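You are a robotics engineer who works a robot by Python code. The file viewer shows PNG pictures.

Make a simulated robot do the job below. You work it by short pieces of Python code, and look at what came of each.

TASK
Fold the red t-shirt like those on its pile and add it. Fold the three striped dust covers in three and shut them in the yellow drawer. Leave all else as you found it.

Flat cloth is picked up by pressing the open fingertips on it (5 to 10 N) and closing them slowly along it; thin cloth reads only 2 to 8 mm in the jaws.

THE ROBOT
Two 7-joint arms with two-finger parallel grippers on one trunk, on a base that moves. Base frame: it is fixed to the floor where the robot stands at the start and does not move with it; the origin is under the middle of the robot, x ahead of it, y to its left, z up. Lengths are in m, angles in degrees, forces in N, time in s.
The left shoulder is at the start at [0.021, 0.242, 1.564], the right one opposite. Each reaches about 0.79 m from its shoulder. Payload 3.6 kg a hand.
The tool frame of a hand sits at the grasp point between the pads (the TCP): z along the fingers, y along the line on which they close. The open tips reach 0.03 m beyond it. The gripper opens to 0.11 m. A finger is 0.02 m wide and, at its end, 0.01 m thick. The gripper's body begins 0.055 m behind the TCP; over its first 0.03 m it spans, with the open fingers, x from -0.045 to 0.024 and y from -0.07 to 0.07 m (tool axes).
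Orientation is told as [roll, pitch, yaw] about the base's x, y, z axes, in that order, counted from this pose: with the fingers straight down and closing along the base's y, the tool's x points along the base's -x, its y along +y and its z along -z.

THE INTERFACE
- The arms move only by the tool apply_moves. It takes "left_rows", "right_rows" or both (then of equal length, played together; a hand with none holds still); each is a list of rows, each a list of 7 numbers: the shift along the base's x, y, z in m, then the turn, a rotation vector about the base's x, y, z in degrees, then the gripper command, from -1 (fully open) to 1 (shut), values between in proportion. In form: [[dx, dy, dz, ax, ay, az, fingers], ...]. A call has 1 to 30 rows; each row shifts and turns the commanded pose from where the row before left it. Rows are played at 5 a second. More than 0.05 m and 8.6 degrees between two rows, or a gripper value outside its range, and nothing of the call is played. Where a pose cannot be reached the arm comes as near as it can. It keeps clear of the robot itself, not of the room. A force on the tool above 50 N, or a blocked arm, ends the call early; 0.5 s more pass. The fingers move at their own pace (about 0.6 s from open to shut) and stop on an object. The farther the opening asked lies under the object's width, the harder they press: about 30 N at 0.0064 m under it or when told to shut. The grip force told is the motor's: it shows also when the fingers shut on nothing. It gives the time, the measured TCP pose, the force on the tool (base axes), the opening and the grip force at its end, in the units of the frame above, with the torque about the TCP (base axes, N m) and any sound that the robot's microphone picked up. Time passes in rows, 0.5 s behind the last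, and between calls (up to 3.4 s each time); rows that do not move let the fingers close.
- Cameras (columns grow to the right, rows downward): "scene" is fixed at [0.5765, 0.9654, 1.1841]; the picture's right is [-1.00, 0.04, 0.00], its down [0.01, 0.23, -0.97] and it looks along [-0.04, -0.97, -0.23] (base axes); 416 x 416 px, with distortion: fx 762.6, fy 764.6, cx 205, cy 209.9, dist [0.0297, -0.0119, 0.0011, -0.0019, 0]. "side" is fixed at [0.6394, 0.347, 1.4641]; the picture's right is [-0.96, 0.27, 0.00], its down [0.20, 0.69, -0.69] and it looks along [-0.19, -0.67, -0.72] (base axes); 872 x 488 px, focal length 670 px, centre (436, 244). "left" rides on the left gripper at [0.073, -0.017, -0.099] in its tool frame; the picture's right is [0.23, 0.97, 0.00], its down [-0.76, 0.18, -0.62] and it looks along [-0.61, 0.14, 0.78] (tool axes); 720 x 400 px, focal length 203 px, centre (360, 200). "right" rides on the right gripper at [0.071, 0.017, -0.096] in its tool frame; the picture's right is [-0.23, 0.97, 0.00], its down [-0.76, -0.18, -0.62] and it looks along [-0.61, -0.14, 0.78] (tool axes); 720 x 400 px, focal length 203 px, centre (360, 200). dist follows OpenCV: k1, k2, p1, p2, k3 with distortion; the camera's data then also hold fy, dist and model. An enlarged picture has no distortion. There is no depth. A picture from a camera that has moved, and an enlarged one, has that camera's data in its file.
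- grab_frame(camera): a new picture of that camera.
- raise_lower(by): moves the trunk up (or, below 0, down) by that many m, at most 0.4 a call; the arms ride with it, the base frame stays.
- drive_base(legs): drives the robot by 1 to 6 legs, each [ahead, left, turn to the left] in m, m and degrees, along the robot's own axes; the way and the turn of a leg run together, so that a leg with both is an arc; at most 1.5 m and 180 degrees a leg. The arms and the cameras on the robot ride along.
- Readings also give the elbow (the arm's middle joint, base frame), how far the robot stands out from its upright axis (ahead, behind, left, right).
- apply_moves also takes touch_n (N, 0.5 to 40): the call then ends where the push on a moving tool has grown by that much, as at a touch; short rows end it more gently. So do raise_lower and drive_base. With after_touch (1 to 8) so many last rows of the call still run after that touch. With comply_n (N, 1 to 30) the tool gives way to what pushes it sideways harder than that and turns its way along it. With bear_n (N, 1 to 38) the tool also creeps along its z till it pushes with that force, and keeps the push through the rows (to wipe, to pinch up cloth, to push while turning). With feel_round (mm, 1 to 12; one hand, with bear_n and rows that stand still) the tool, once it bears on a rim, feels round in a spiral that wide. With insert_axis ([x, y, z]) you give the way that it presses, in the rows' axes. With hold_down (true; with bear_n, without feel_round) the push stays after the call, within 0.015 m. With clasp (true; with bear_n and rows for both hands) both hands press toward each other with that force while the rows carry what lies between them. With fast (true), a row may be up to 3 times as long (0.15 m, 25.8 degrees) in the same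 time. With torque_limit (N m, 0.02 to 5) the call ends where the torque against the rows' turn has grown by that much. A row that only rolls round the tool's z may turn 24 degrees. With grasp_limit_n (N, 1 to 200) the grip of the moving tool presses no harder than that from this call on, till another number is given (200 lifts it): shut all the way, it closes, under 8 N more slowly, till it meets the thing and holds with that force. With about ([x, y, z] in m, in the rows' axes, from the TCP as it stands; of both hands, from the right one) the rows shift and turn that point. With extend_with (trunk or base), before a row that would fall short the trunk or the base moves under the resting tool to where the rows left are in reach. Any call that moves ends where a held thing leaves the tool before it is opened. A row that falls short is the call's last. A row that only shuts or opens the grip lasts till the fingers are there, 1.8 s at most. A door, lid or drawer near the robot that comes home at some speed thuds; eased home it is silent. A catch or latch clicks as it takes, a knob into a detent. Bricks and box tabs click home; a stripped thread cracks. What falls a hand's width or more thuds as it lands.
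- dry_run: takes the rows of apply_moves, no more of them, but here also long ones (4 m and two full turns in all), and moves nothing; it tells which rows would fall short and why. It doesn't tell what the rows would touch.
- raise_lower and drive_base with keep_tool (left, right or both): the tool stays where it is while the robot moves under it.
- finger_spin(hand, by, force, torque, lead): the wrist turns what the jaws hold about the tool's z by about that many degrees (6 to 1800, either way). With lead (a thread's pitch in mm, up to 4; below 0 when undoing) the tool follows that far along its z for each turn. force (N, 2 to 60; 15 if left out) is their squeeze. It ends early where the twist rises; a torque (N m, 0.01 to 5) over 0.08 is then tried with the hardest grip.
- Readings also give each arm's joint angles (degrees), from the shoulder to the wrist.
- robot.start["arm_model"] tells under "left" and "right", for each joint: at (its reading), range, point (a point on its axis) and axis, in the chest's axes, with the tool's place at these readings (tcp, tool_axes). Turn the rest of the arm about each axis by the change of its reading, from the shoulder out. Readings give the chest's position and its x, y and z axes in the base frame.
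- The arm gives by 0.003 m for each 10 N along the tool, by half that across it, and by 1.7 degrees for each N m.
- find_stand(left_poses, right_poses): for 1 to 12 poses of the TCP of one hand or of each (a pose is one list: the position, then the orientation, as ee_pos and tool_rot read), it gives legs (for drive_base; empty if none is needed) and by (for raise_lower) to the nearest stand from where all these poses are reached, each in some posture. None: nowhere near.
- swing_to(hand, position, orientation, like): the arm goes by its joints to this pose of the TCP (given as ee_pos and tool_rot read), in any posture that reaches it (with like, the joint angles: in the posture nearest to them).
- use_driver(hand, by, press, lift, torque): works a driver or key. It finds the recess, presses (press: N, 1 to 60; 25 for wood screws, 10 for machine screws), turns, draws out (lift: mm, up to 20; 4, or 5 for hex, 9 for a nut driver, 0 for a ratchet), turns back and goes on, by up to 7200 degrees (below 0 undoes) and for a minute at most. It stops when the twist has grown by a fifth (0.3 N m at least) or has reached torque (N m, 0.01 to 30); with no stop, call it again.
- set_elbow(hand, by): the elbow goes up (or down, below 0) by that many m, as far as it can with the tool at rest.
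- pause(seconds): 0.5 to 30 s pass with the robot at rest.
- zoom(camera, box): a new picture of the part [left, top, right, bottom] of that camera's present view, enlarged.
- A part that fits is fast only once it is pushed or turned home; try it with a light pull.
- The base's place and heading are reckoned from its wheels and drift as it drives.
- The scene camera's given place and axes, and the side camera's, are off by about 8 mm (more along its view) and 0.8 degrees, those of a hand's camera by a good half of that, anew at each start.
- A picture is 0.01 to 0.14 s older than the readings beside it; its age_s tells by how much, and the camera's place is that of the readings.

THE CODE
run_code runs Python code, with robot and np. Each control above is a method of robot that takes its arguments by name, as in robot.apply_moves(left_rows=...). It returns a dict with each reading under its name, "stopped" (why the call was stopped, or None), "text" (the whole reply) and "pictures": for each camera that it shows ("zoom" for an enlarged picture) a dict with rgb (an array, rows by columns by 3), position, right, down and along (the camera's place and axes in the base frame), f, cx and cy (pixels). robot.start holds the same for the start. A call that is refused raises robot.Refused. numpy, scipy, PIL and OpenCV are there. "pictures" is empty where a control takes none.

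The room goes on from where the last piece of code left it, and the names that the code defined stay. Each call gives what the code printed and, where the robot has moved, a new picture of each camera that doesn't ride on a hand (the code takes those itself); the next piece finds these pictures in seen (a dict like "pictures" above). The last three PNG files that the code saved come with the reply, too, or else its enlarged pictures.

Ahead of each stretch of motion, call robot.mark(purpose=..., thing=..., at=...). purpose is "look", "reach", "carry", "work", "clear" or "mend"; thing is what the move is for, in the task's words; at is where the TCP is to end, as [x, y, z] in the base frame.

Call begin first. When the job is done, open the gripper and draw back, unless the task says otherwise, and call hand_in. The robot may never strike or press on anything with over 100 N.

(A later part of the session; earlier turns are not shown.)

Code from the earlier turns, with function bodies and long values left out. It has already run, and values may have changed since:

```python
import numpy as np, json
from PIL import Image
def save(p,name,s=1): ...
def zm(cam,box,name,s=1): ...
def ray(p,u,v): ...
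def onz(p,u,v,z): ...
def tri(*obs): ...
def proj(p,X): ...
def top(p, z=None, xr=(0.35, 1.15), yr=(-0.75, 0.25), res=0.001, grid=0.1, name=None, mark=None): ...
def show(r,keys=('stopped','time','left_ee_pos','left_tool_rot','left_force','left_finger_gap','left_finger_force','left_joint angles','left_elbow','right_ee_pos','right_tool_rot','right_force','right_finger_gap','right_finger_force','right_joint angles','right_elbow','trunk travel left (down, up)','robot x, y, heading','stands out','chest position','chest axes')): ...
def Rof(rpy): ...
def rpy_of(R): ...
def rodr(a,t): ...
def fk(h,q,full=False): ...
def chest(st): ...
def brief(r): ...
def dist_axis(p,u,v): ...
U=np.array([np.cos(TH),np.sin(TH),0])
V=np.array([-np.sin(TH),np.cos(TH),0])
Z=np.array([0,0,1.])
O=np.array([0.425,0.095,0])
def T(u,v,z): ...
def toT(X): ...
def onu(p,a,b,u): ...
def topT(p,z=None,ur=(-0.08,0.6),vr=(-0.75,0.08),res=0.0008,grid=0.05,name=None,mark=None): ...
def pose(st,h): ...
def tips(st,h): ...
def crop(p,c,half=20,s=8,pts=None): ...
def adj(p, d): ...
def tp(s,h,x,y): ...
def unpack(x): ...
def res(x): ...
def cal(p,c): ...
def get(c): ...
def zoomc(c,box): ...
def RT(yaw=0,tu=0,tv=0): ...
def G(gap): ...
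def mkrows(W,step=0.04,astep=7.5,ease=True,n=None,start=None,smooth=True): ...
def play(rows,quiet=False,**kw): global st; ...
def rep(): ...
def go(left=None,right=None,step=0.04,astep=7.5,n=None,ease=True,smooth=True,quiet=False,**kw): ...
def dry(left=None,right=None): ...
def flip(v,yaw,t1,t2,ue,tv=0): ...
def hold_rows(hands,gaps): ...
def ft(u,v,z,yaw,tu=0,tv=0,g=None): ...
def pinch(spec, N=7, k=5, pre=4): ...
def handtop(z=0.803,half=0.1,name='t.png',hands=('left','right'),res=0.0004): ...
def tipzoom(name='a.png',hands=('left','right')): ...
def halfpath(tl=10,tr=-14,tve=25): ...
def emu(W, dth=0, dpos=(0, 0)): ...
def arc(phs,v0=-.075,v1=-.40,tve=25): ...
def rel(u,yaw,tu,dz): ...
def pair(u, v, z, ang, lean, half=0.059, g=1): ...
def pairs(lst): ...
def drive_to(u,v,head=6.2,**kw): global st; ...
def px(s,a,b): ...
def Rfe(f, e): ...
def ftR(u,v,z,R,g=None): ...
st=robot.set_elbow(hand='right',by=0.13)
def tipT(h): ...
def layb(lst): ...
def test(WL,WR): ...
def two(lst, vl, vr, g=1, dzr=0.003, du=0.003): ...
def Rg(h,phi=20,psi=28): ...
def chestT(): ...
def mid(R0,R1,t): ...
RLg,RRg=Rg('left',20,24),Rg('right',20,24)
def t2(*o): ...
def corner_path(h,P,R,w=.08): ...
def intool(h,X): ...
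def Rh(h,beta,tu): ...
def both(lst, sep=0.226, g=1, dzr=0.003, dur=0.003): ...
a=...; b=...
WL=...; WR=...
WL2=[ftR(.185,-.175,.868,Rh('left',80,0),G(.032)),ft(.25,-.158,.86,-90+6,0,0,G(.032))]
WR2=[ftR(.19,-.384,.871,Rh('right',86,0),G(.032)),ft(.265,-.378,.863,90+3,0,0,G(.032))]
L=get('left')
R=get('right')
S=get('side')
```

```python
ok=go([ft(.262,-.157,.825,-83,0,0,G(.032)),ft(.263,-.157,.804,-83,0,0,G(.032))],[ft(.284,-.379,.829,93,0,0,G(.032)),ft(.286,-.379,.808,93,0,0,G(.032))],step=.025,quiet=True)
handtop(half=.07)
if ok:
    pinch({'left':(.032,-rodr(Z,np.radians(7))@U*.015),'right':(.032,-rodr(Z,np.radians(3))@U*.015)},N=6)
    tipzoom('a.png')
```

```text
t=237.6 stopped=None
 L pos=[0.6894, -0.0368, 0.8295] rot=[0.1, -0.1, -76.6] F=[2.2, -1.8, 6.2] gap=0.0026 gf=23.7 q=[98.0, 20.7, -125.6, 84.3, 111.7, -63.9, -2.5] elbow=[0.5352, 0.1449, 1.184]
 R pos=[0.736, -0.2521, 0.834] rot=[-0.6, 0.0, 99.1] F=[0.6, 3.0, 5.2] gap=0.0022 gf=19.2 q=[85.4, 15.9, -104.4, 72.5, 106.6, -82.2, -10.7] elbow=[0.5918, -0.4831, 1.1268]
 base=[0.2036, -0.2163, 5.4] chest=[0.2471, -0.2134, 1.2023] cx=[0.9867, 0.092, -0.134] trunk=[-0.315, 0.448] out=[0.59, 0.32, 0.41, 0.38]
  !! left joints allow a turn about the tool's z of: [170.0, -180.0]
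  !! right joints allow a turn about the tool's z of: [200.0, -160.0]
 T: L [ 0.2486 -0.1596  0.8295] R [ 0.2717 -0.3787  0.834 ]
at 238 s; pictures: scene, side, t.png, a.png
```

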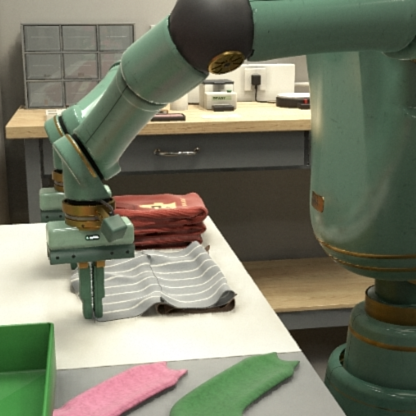

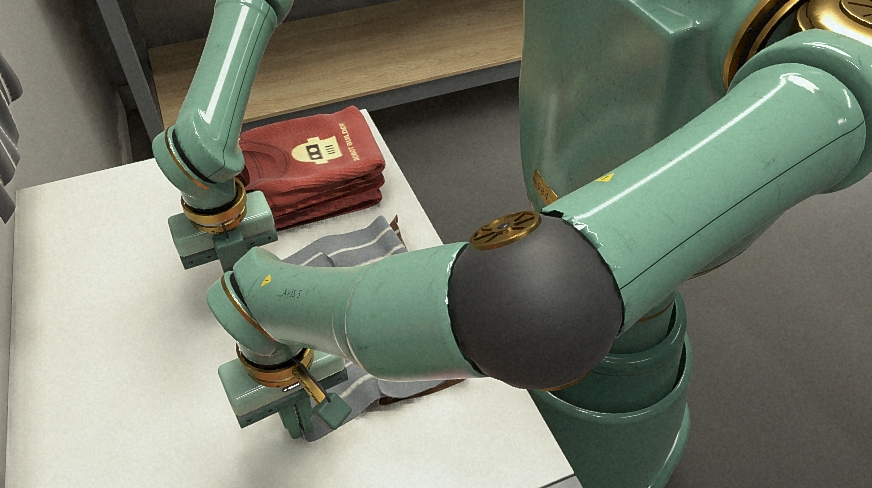

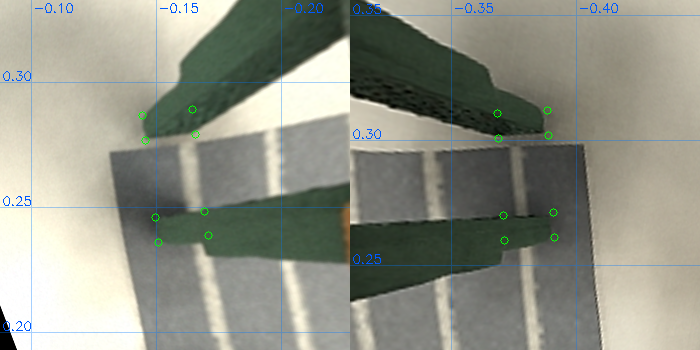

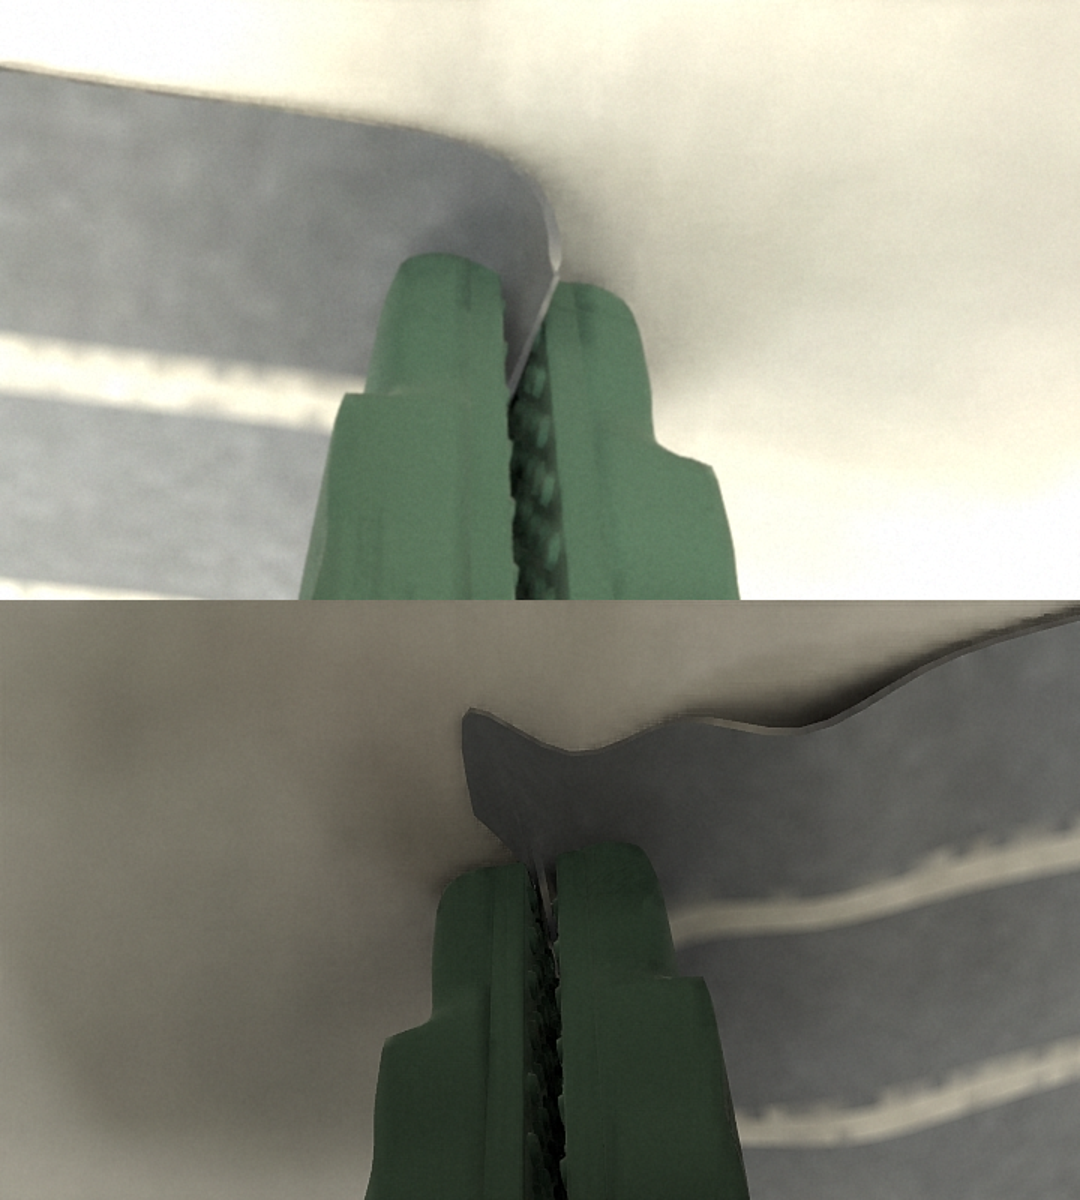

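```python
WL=[ft(u,v,z,y,tu,0,1) for u,v,z,y,tu in[(.246,-.16,.825,-83,0),(.228,-.163,.868,-85,4),(.19,-.168,.898,-87,9),(.15,-.172,.898,-89,14),(.115,-.175,.877,-90,19),(.093,-.176,.845,-90,22)]]
WR=[ft(u,v,z,y,tu,0,1) for u,v,z,y,tu in[(.268,-.379,.83,93,0),(.243,-.381,.884,92,4),(.197,-.386,.918,91,9),(.148,-.39,.916,90,14),(.11,-.393,.887,90,19),(.086,-.394,.849,90,22)]]
if 'every row' in dry(WL,WR):
    robot.mark(purpose='work',thing='light-grey striped dust cover',at=[float(x) for x in WR[-1][0]])
    go(WL,WR,step=.018)
    L=get('left');R=get('right');C=zoomc('scene',[80,200,260,330]);S=zoomc('side',[280,180,520,430])
    Image.fromarray(np.hstack([topT(p,z=0.83,ur=(0.0,0.24),vr=(-0.48,-0.1),res=0.0006) for p in(L,R)])).save('c.png')
    save(C,'b.png',1.6);save(S,'a.png',1.2)
```

```text
every row is in reach
t=242.2 stopped=None
 L pos=[0.5241, -0.0705, 0.8703] rot=[21.5, -0.1, -83.7] F=[-0.1, -1.3, -0.1] gap=0.0026 gf=23.9 q=[100.0, 23.8, -129.5, 135.9, 68.2, -88.7, 62.7] elbow=[0.5278, 0.1611, 1.192]
 R pos=[0.5406, -0.2896, 0.8737] rot=[-21.7, 0.3, 96.2] F=[0.5, 1.4, -1.0] gap=0.002 gf=30.0 q=[92.2, 26.0, -120.9, 135.7, 71.7, -98.0, 59.5] elbow=[0.5871, -0.5389, 1.1557]
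 base=[0.2036, -0.2163, 5.4] chest=[0.2476, -0.2131, 1.2016] cx=[0.9866, 0.0919, -0.1349] trunk=[-0.315, 0.448] out=[0.43, 0.32, 0.42, 0.43]
  !! left joints allow a turn about the tool's z of: [250.0, -120.0]
  !! right joints allow a turn about the tool's z of: [120.0, -250.0]
 T: L [ 0.0806 -0.1752  0.8703] R [ 0.0734 -0.3948  0.8737]
at 242 s; pictures: scene, side, c.png, b.png, a.png
```

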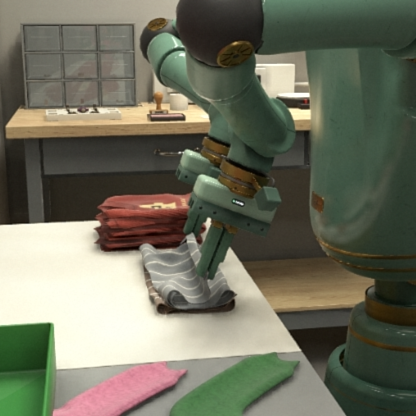

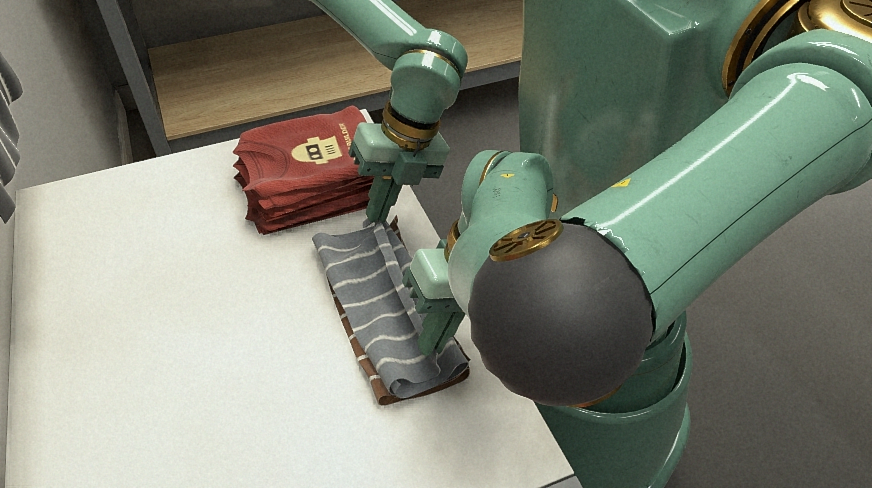

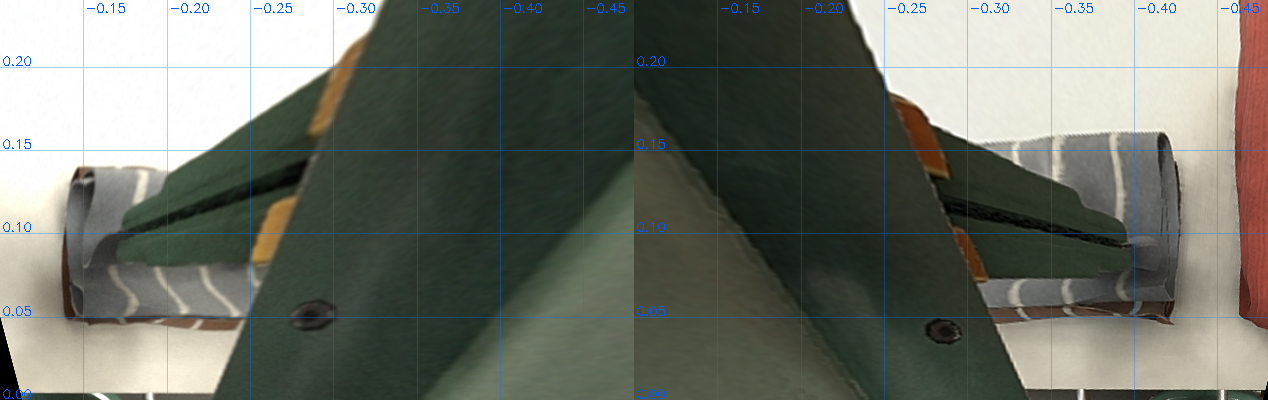

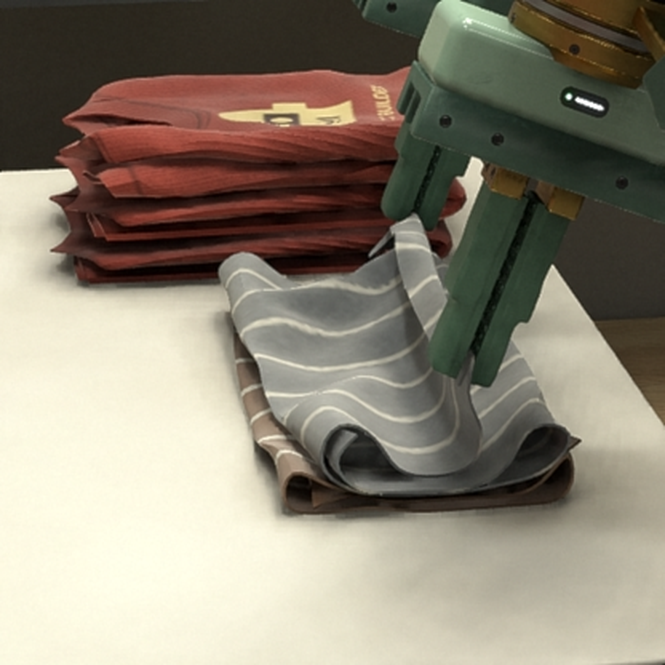

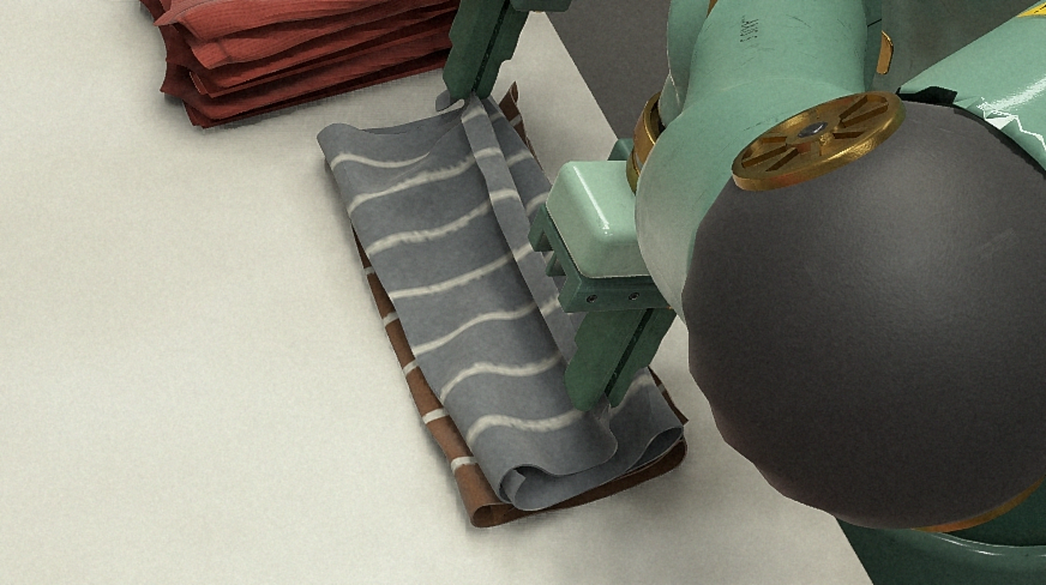

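```python
WL,WR=two([(.086,.84,15,0,G(.016)),(.072,.838,7,0,G(.032)),(.056,.838,0,0,G(.03)),(.046,.84,-3,0,G(.025))],-.176,-.394,du=-.002,dzr=.005)
WL2,WR2=two([(.046,.87,-3,0,G(.025)),(.10,.905,4,0,G(.02))],-.176,-.394)
if 'every row' in dry(WL+WL2,WR+WR2):
    robot.mark(purpose='clear',thing='light-grey striped dust cover',at=[float(x) for x in WR2[-1][0]])
    go(WL,WR,step=.008,quiet=True)
    go(WL2,WR2,step=.03)
    L=get('left');R=get('right');C=zoomc('scene',[80,200,260,330]);S=zoomc('side',[280,180,520,430])
    Image.fromarray(np.hstack([topT(p,z=0.83,ur=(0.0,0.24),vr=(-0.48,-0.1),res=0.0006) for p in(L,R)])).save('c.png')
    save(C,'b.png',1.6);save(S,'a.png',1.2)
```

```text
every row is in reach
t=247.0 stopped=None
 L pos=[0.5419, -0.0697, 0.9346] rot=[3.7, -0.2, -84.0] F=[0.0, 0.3, -0.1] gap=0.0194 gf=0.1 q=[112.2, 29.6, -121.4, 129.2, 101.7, -75.3, 31.0] elbow=[0.509, 0.187, 1.2561]
 R pos=[0.5677, -0.2864, 0.9384] rot=[-3.6, 0.2, 96.2] F=[0.1, -0.2, -0.3] gap=0.021 gf=0.0 q=[103.7, 30.7, -111.1, 127.0, 104.7, -86.9, 32.1] elbow=[0.5821, -0.5611, 1.218]
 base=[0.2036, -0.2163, 5.4] chest=[0.2476, -0.213, 1.2016] cx=[0.9866, 0.0919, -0.1349] trunk=[-0.315, 0.448] out=[0.42, 0.32, 0.45, 0.45]
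  !! left joints allow a turn about the tool's z of: [210.0, -140.0]
  !! right joints allow a turn about the tool's z of: [140.0, -210.0]
 T: L [ 0.0984 -0.1764  0.9346] R [ 0.1007 -0.3946  0.9384]
at 247 s; pictures: scene, side, c.png, b.png, a.png
```

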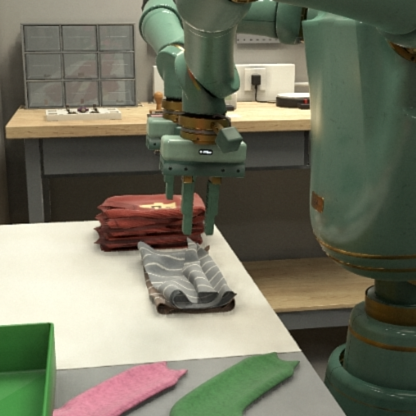

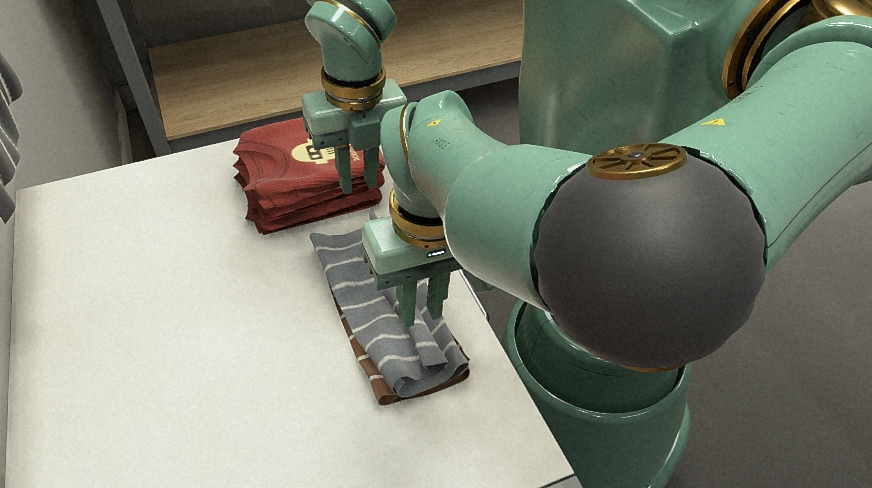

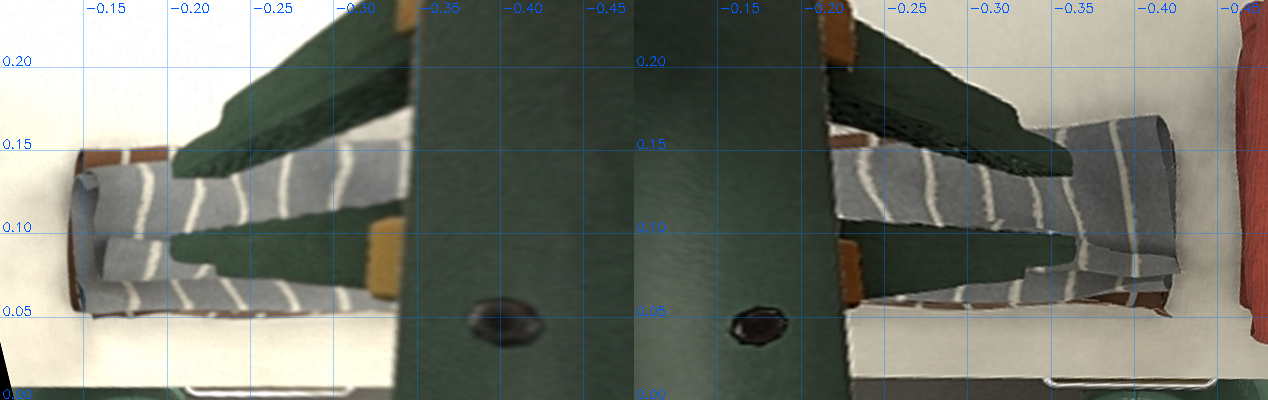

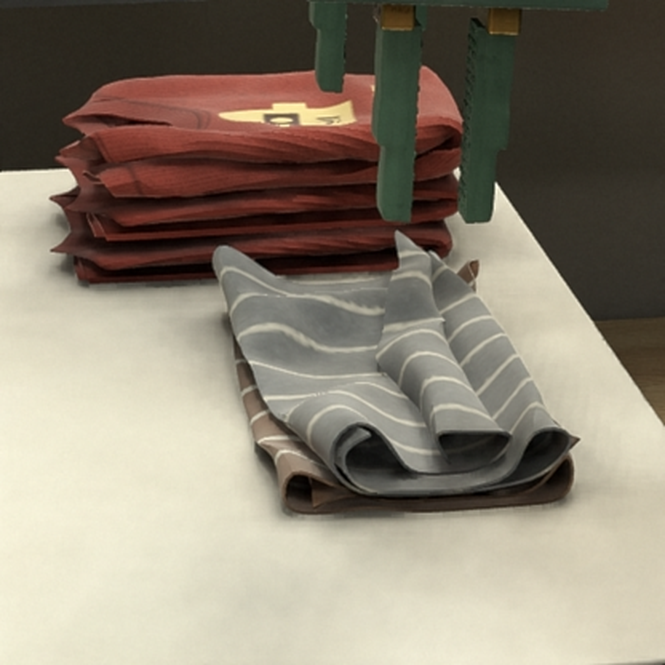

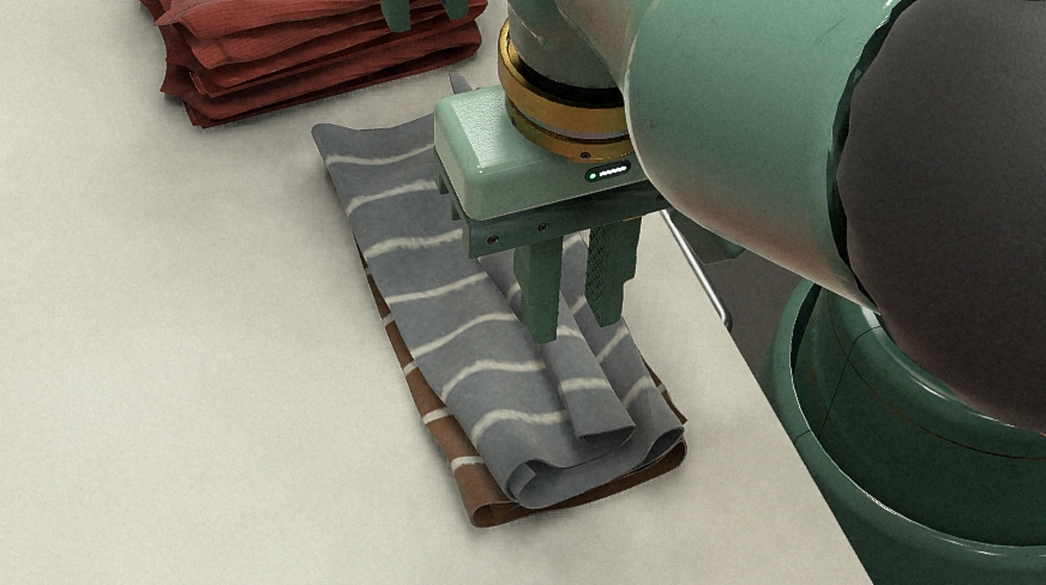

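```python
def onv(p,x,y,v):
    o,d=ray(p,x,y);t=(v-(o-O)@V)/(d@V);return toT(o+t*d).round(4)
for nm,(x,y),v in[('hem edge',(438,433),-.162),('hem apex',(509,440),-.162),('hem top',(470,430),-.162),('trough',(425,475),-.158),('near loop top',(550,428),-.152),('near loop out',(573,440),-.152),('far loop top',(355,425),-.152),('far out',(325,460),-.152),('brown far bottom',(290,510),-.15),('brown near bottom',(560,505),-.148),('R peak',(400,232),-.425),('R far loop',(222,246),-.42),('R near loop',(432,250),-.42),('R trough',(320,275),-.42)]:
    print(nm,onv(C,x/1.6,y/1.6,v))
Rz=zoomc('right',[300,60,480,200]);Lz=zoomc('left',[250,50,430,190])
Image.fromarray(np.vstack([Lz['rgb'],Rz['rgb']])).resize((1080,1200)).save('a.png')
```

```text
hem edge [ 0.1021 -0.162   0.8249]
hem apex [ 0.075  -0.162   0.8205]
hem top [ 0.0899 -0.162   0.8253]
trough [ 0.1077 -0.158   0.8099]
near loop top [ 0.0611 -0.152   0.828 ]
near loop out [ 0.0523 -0.152   0.8227]
far loop top [ 0.1346 -0.152   0.8334]
far out [ 0.146  -0.152   0.8203]
brown far bottom [ 0.1595 -0.15    0.8022]
brown near bottom [ 0.0579 -0.148   0.7986]
R peak [ 0.0808 -0.425   0.8304]
R far loop [ 0.1642 -0.42    0.8289]
R near loop [ 0.0665 -0.42    0.8224]
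R trough [ 0.1191 -0.42    0.8128]
at 247 s; pictures: a.png
```

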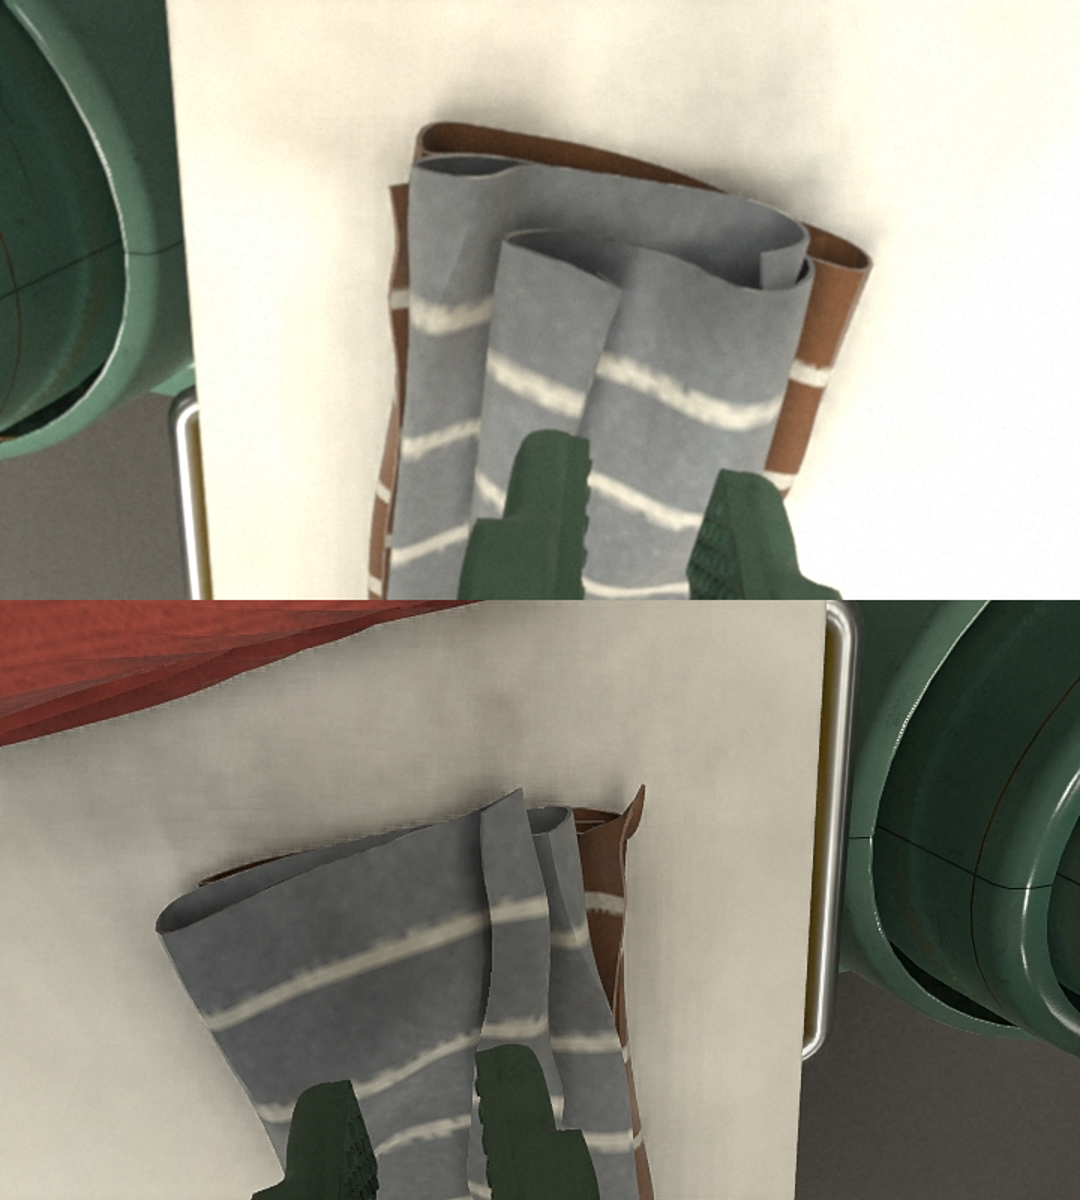

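```python
g=G(.003)
WL=[ft(u,-.195,z,-90,tu,0,g) for u,z,tu in[(.119,.85,3),(.12,.817,0),(.10,.816,0),(.078,.82,0),(.062,.819,0),(.058,.813,0)]]
WR=[ft(u,-.372,z,90,tu,0,g) for u,z,tu in[(.116,.855,3),(.116,.822,0),(.10,.821,0),(.082,.824,0),(.068,.823,0),(.065,.818,0)]]
if 'every row' in dry(WL,WR):
    robot.mark(purpose='mend',thing='curled edge of the light-grey striped dust cover',at=[float(x) for x in WR[-1][0]])
    go(WL[:2],WR[:2],step=.025,quiet=True)
    save(zoomc('scene',[80,200,260,330]),'a.png',1.4)
    go(WL[2:],WR[2:],step=.008)
    save(zoomc('scene',[80,200,260,330]),'b.png',1.4);save(zoomc('side',[280,180,520,430]),'c.png',1.2)
```

```text
every row is in reach
t=251.8 stopped=None
 L pos=[0.5039, -0.0927, 0.8425] rot=[0.0, 0.1, -83.5] F=[0.3, 0.3, 0.7] gap=0.003 gf=0.0 q=[97.5, 22.5, -125.7, 124.6, 87.6, -72.4, 39.2] elbow=[0.5311, 0.1539, 1.181]
 R pos=[0.5296, -0.2681, 0.8478] rot=[0.0, -0.3, 96.1] F=[0.0, 0.0, -0.1] gap=0.002 gf=0.0 q=[90.2, 24.5, -115.9, 122.1, 91.2, -82.4, 36.0] elbow=[0.588, -0.5299, 1.1479]
 base=[0.2036, -0.2163, 5.4] chest=[0.2475, -0.2129, 1.2016] cx=[0.9866, 0.0919, -0.1349] trunk=[-0.315, 0.448] out=[0.43, 0.32, 0.41, 0.42]
  !! left joints allow a turn about the tool's z of: [210.0, -130.0]
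  !! right joints allow a turn about the tool's z of: [130.0, -200.0]
 T: L [ 0.0582 -0.1951  0.8425] R [ 0.0648 -0.3723  0.8478]
at 252 s; pictures: scene, side, a.png, b.png, c.png
```

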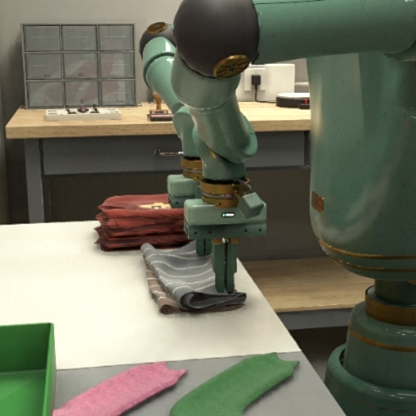

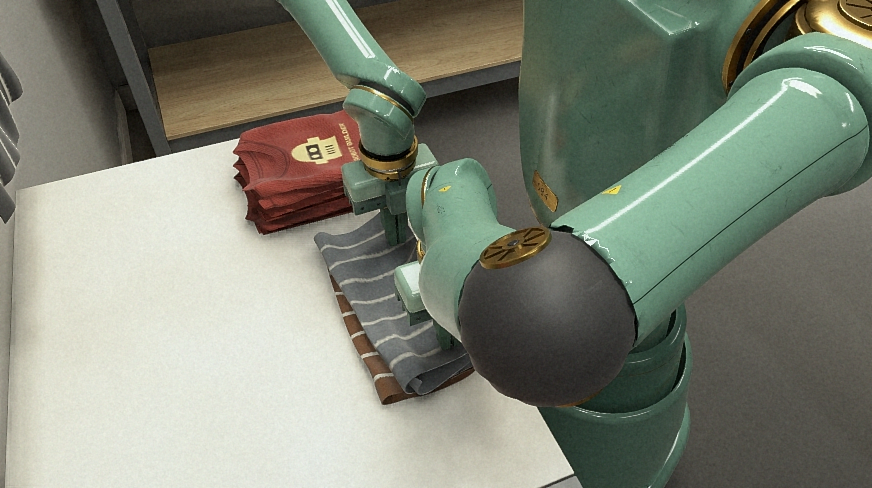

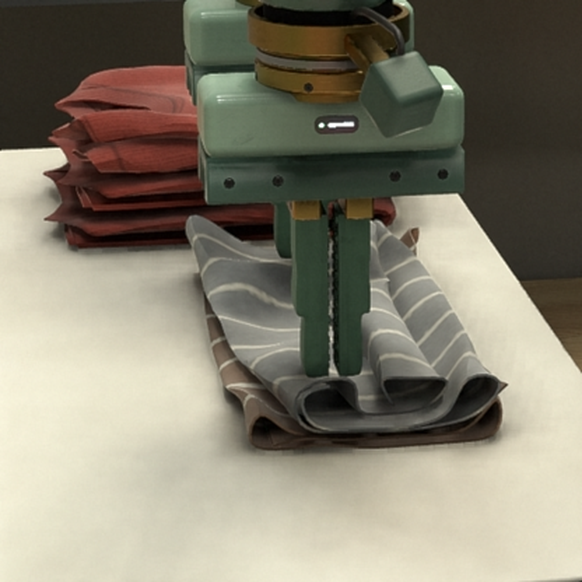

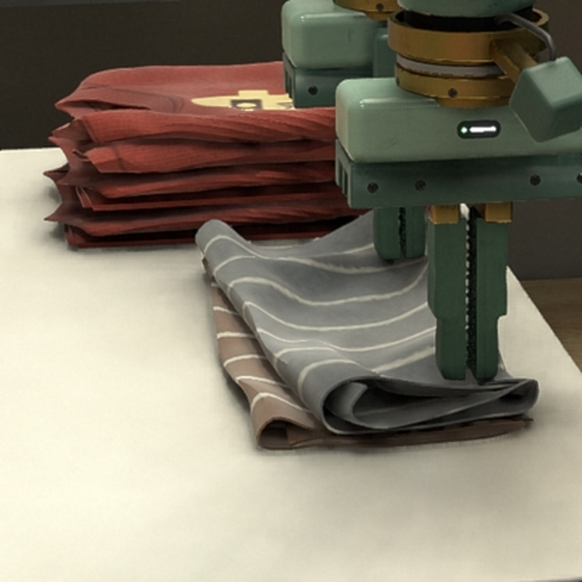

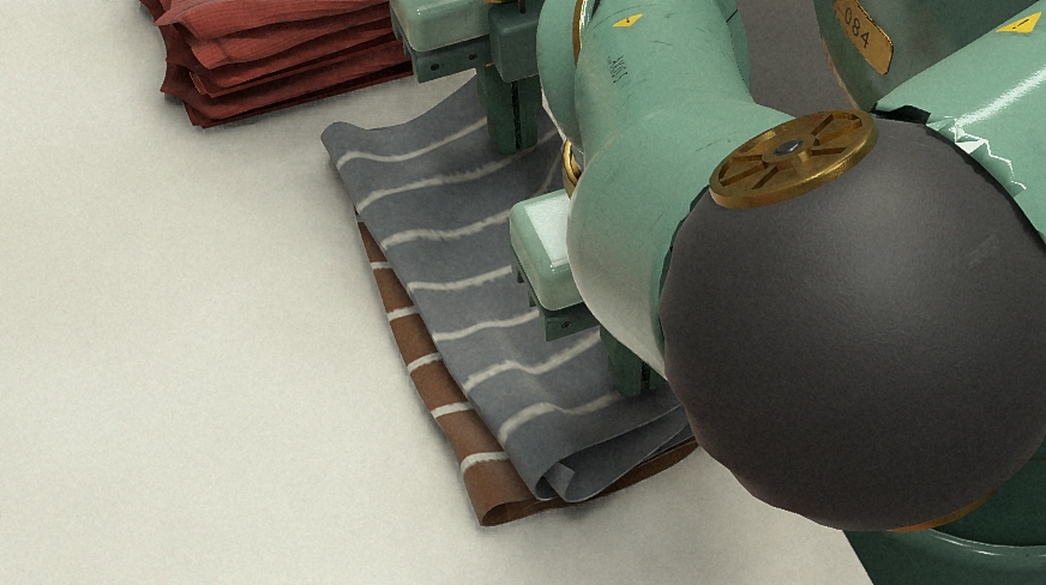

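```python
Rz=zoomc('right',[240,70,480,230]);Lz=zoomc('left',[240,60,480,220])
Image.fromarray(np.vstack([Lz['rgb'],Rz['rgb']])).resize((1080,1200)).save('a.png')
save(zoomc('scene',[160,260,260,330]),'b.png',1.6)
```

```text
at 252 s; pictures: a.png, b.png
```

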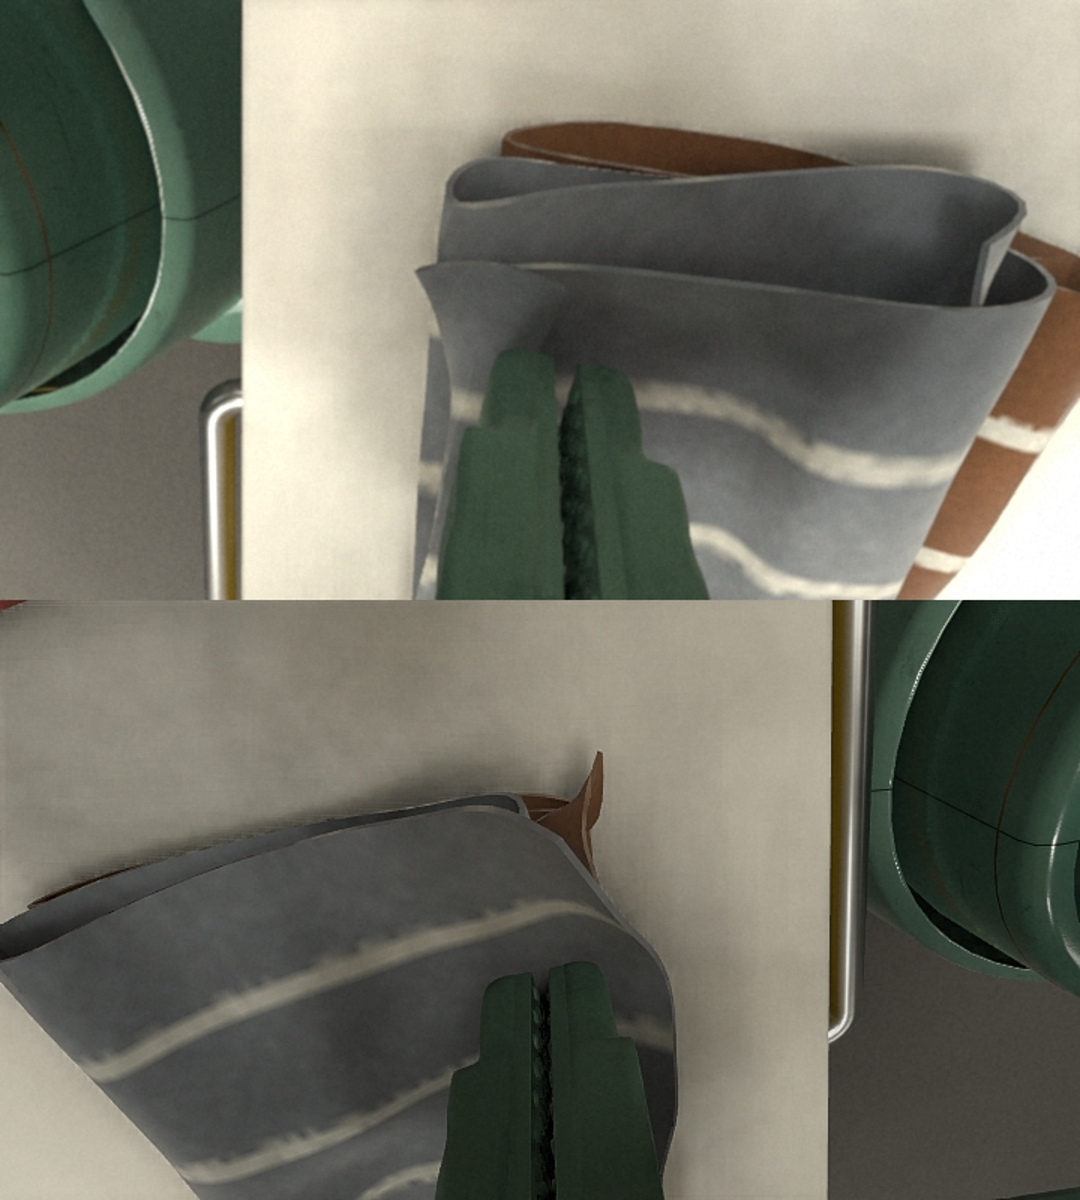

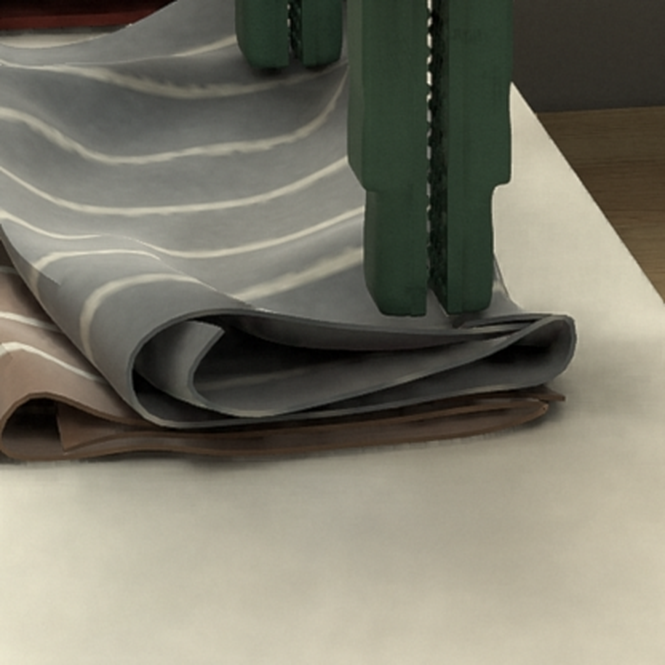

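```python
def stand(u,v,head=6.2):
    b=np.array(st['robot x, y, heading']);t=toT(np.array([b[0],b[1],0]));return head-b[2],(u-t[0],v-t[1])
dth,dp=stand(-.25,-.39)
def test(WL,WR): return dry(emu(WL,dth,dp),emu(WR,dth,dp))
RL0,RR0=pose(st,'left')[1],pose(st,'right')[1]
AL=[ftR(.27,-.36,1.0,mid(RL0,RLg,.5),G(.05)),ftR(.385,-.375,1.005,mid(RL0,RLg,.94),G(.08))]+corner_path('left',(.472,-.405,1.018),RLg)
AR=[ftR(.27,-.59,1.0,mid(RR0,RRg,.5),G(.05)),ftR(.385,-.645,1.005,mid(RR0,RRg,.94),G(.08))]+corner_path('right',(.47,-.61,1.015),RRg)
BL,BR=both([(.17,-.49,1.185,35,55,55),(.31,-.283,1.15,22,55,55),(.145,-.283,1.01,10,55,60),(.04,-.283,.92,-4,55,68),(.117,-.283,.845,-30,55,70)],sep=.205)
CL,CR=two([(.27,.81,0),(.18,.91,10),(.09,.85,22),(.05,.84,0)],-.176,-.394)
t=test(AL+BL+CL,AR+BR+CR)
```

```text
every row is in reach
at 252 s; pictures: scene, side
```

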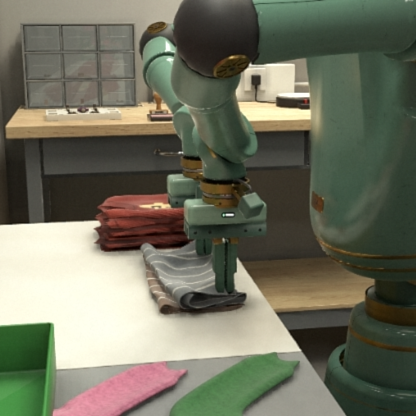

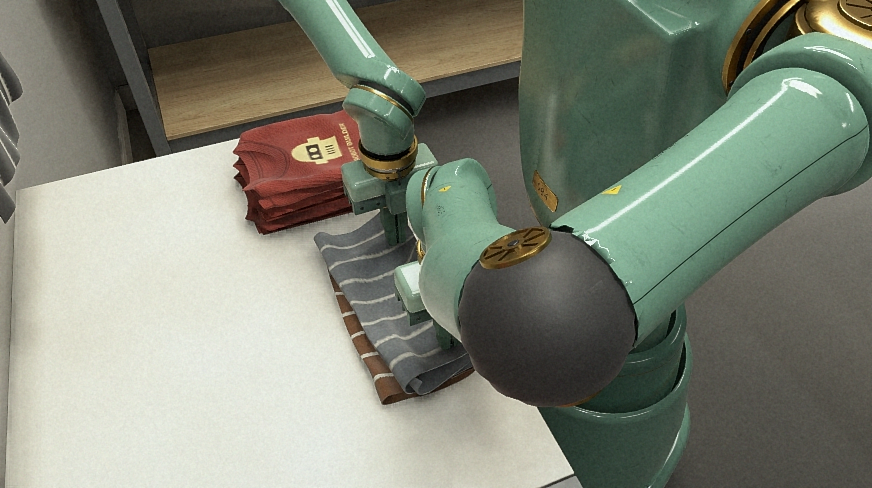

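```python
WL=[ftR(.059,-.195,.85,RL0,G(.003)),ftR(.09,-.2,.915,mid(RL0,RLg,.05),G(.015)),ftR(.16,-.22,.965,mid(RL0,RLg,.18),G(.03))]
WR=[ftR(.065,-.372,.855,RR0,G(.003)),ftR(.095,-.385,.92,mid(RR0,RRg,.05),G(.015)),ftR(.16,-.42,.97,mid(RR0,RRg,.18),G(.03))]
robot.mark(purpose='clear',thing='light-grey striped dust cover',at=[float(x) for x in WR[-1][0]])
if go(WL,WR,step=.035,quiet=True):
    save(zoomc('scene',[80,200,260,330]),'b.png',1.4)
    robot.mark(purpose='reach',thing='front corners of the dark-grey striped dust cover',at=[float(x) for x in T(.445,-.62,1.005)])
    drive_to(-.25,-.39)
    if 'every row' in dry(AL[:2],AR[:2]):
        go(AL[:2],AR[:2],step=.04,astep=8)
        print('elbows',toT(np.array(st['left_elbow'])),toT(np.array(st['right_elbow'])))
        Lb=zoomc('left',[300,70,480,270]);Rb=zoomc('right',[270,60,450,260])
        Image.fromarray(np.vstack([Lb['rgb'],Rb['rgb']])).resize((1440,1600)).save('a.png')
```

```text
t=256.1 stopped=None
 L pos=[0.6111, -0.2091, 0.9936] rot=[19.8, 6.3, -90.8] F=[-0.2, 0.6, -0.3] gap=0.0308 gf=0.0 q=[120.6, 18.4, -117.8, 125.2, 100.8, -83.2, 34.0] elbow=[0.532, 0.0278, 1.305]
 R pos=[0.6359, -0.4037, 0.9984] rot=[-19.8, 6.6, 104.8] F=[0.5, -0.7, -0.8] gap=0.031 gf=0.1 q=[113.1, 33.5, -110.8, 130.7, 99.4, -93.7, 28.1] elbow=[0.5901, -0.6768, 1.2619]
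 base=[0.2139, -0.3185, 6.0] chest=[0.2629, -0.318, 1.2016] cx=[0.9852, 0.1055, -0.1349] trunk=[-0.315, 0.448] out=[0.45, 0.32, 0.39, 0.46]
 T: L [ 0.1522 -0.3224  0.9936] R [ 0.1558 -0.5186  0.9984]
 base T [-0.2545 -0.3883  0.    ]
every row is in reach
t=259.7 stopped=None
 L pos=[0.8203, -0.2298, 0.9978] rot=[111.0, 46.1, -88.2] F=[0.7, 0.7, -2.1] gap=0.0788 gf=0.1 q=[93.7, 11.7, -134.3, 88.6, -6.1, -96.9, 33.0] elbow=[0.5581, 0.0001, 1.1569]
 R pos=[0.8508, -0.5182, 0.9976] rot=[-110.9, 46.4, 100.5] F=[2.6, -1.4, -2.8] gap=0.0803 gf=0.0 q=[87.3, 50.9, -123.5, 93.9, -49.0, -72.2, 36.4] elbow=[0.54, -0.76, 1.144]
 base=[0.2138, -0.3183, 6.0] chest=[0.2631, -0.3185, 1.2011] cx=[0.9852, 0.1055, -0.1353] trunk=[-0.315, 0.448] out=[0.66, 0.32, 0.36, 0.55]
  !! left joints allow a turn about the tool's z of: [210.0, -360.0]
  !! right joints allow a turn about the tool's z of: [140.0, -220.0]
 T: L [ 0.3579 -0.3656  0.9978] R [ 0.3571 -0.6556  0.9976]
elbows [ 0.1221 -0.1087  1.1569] [ 0.022  -0.8624  1.144 ]
at 260 s; pictures: scene, side, b.png, a.png
```

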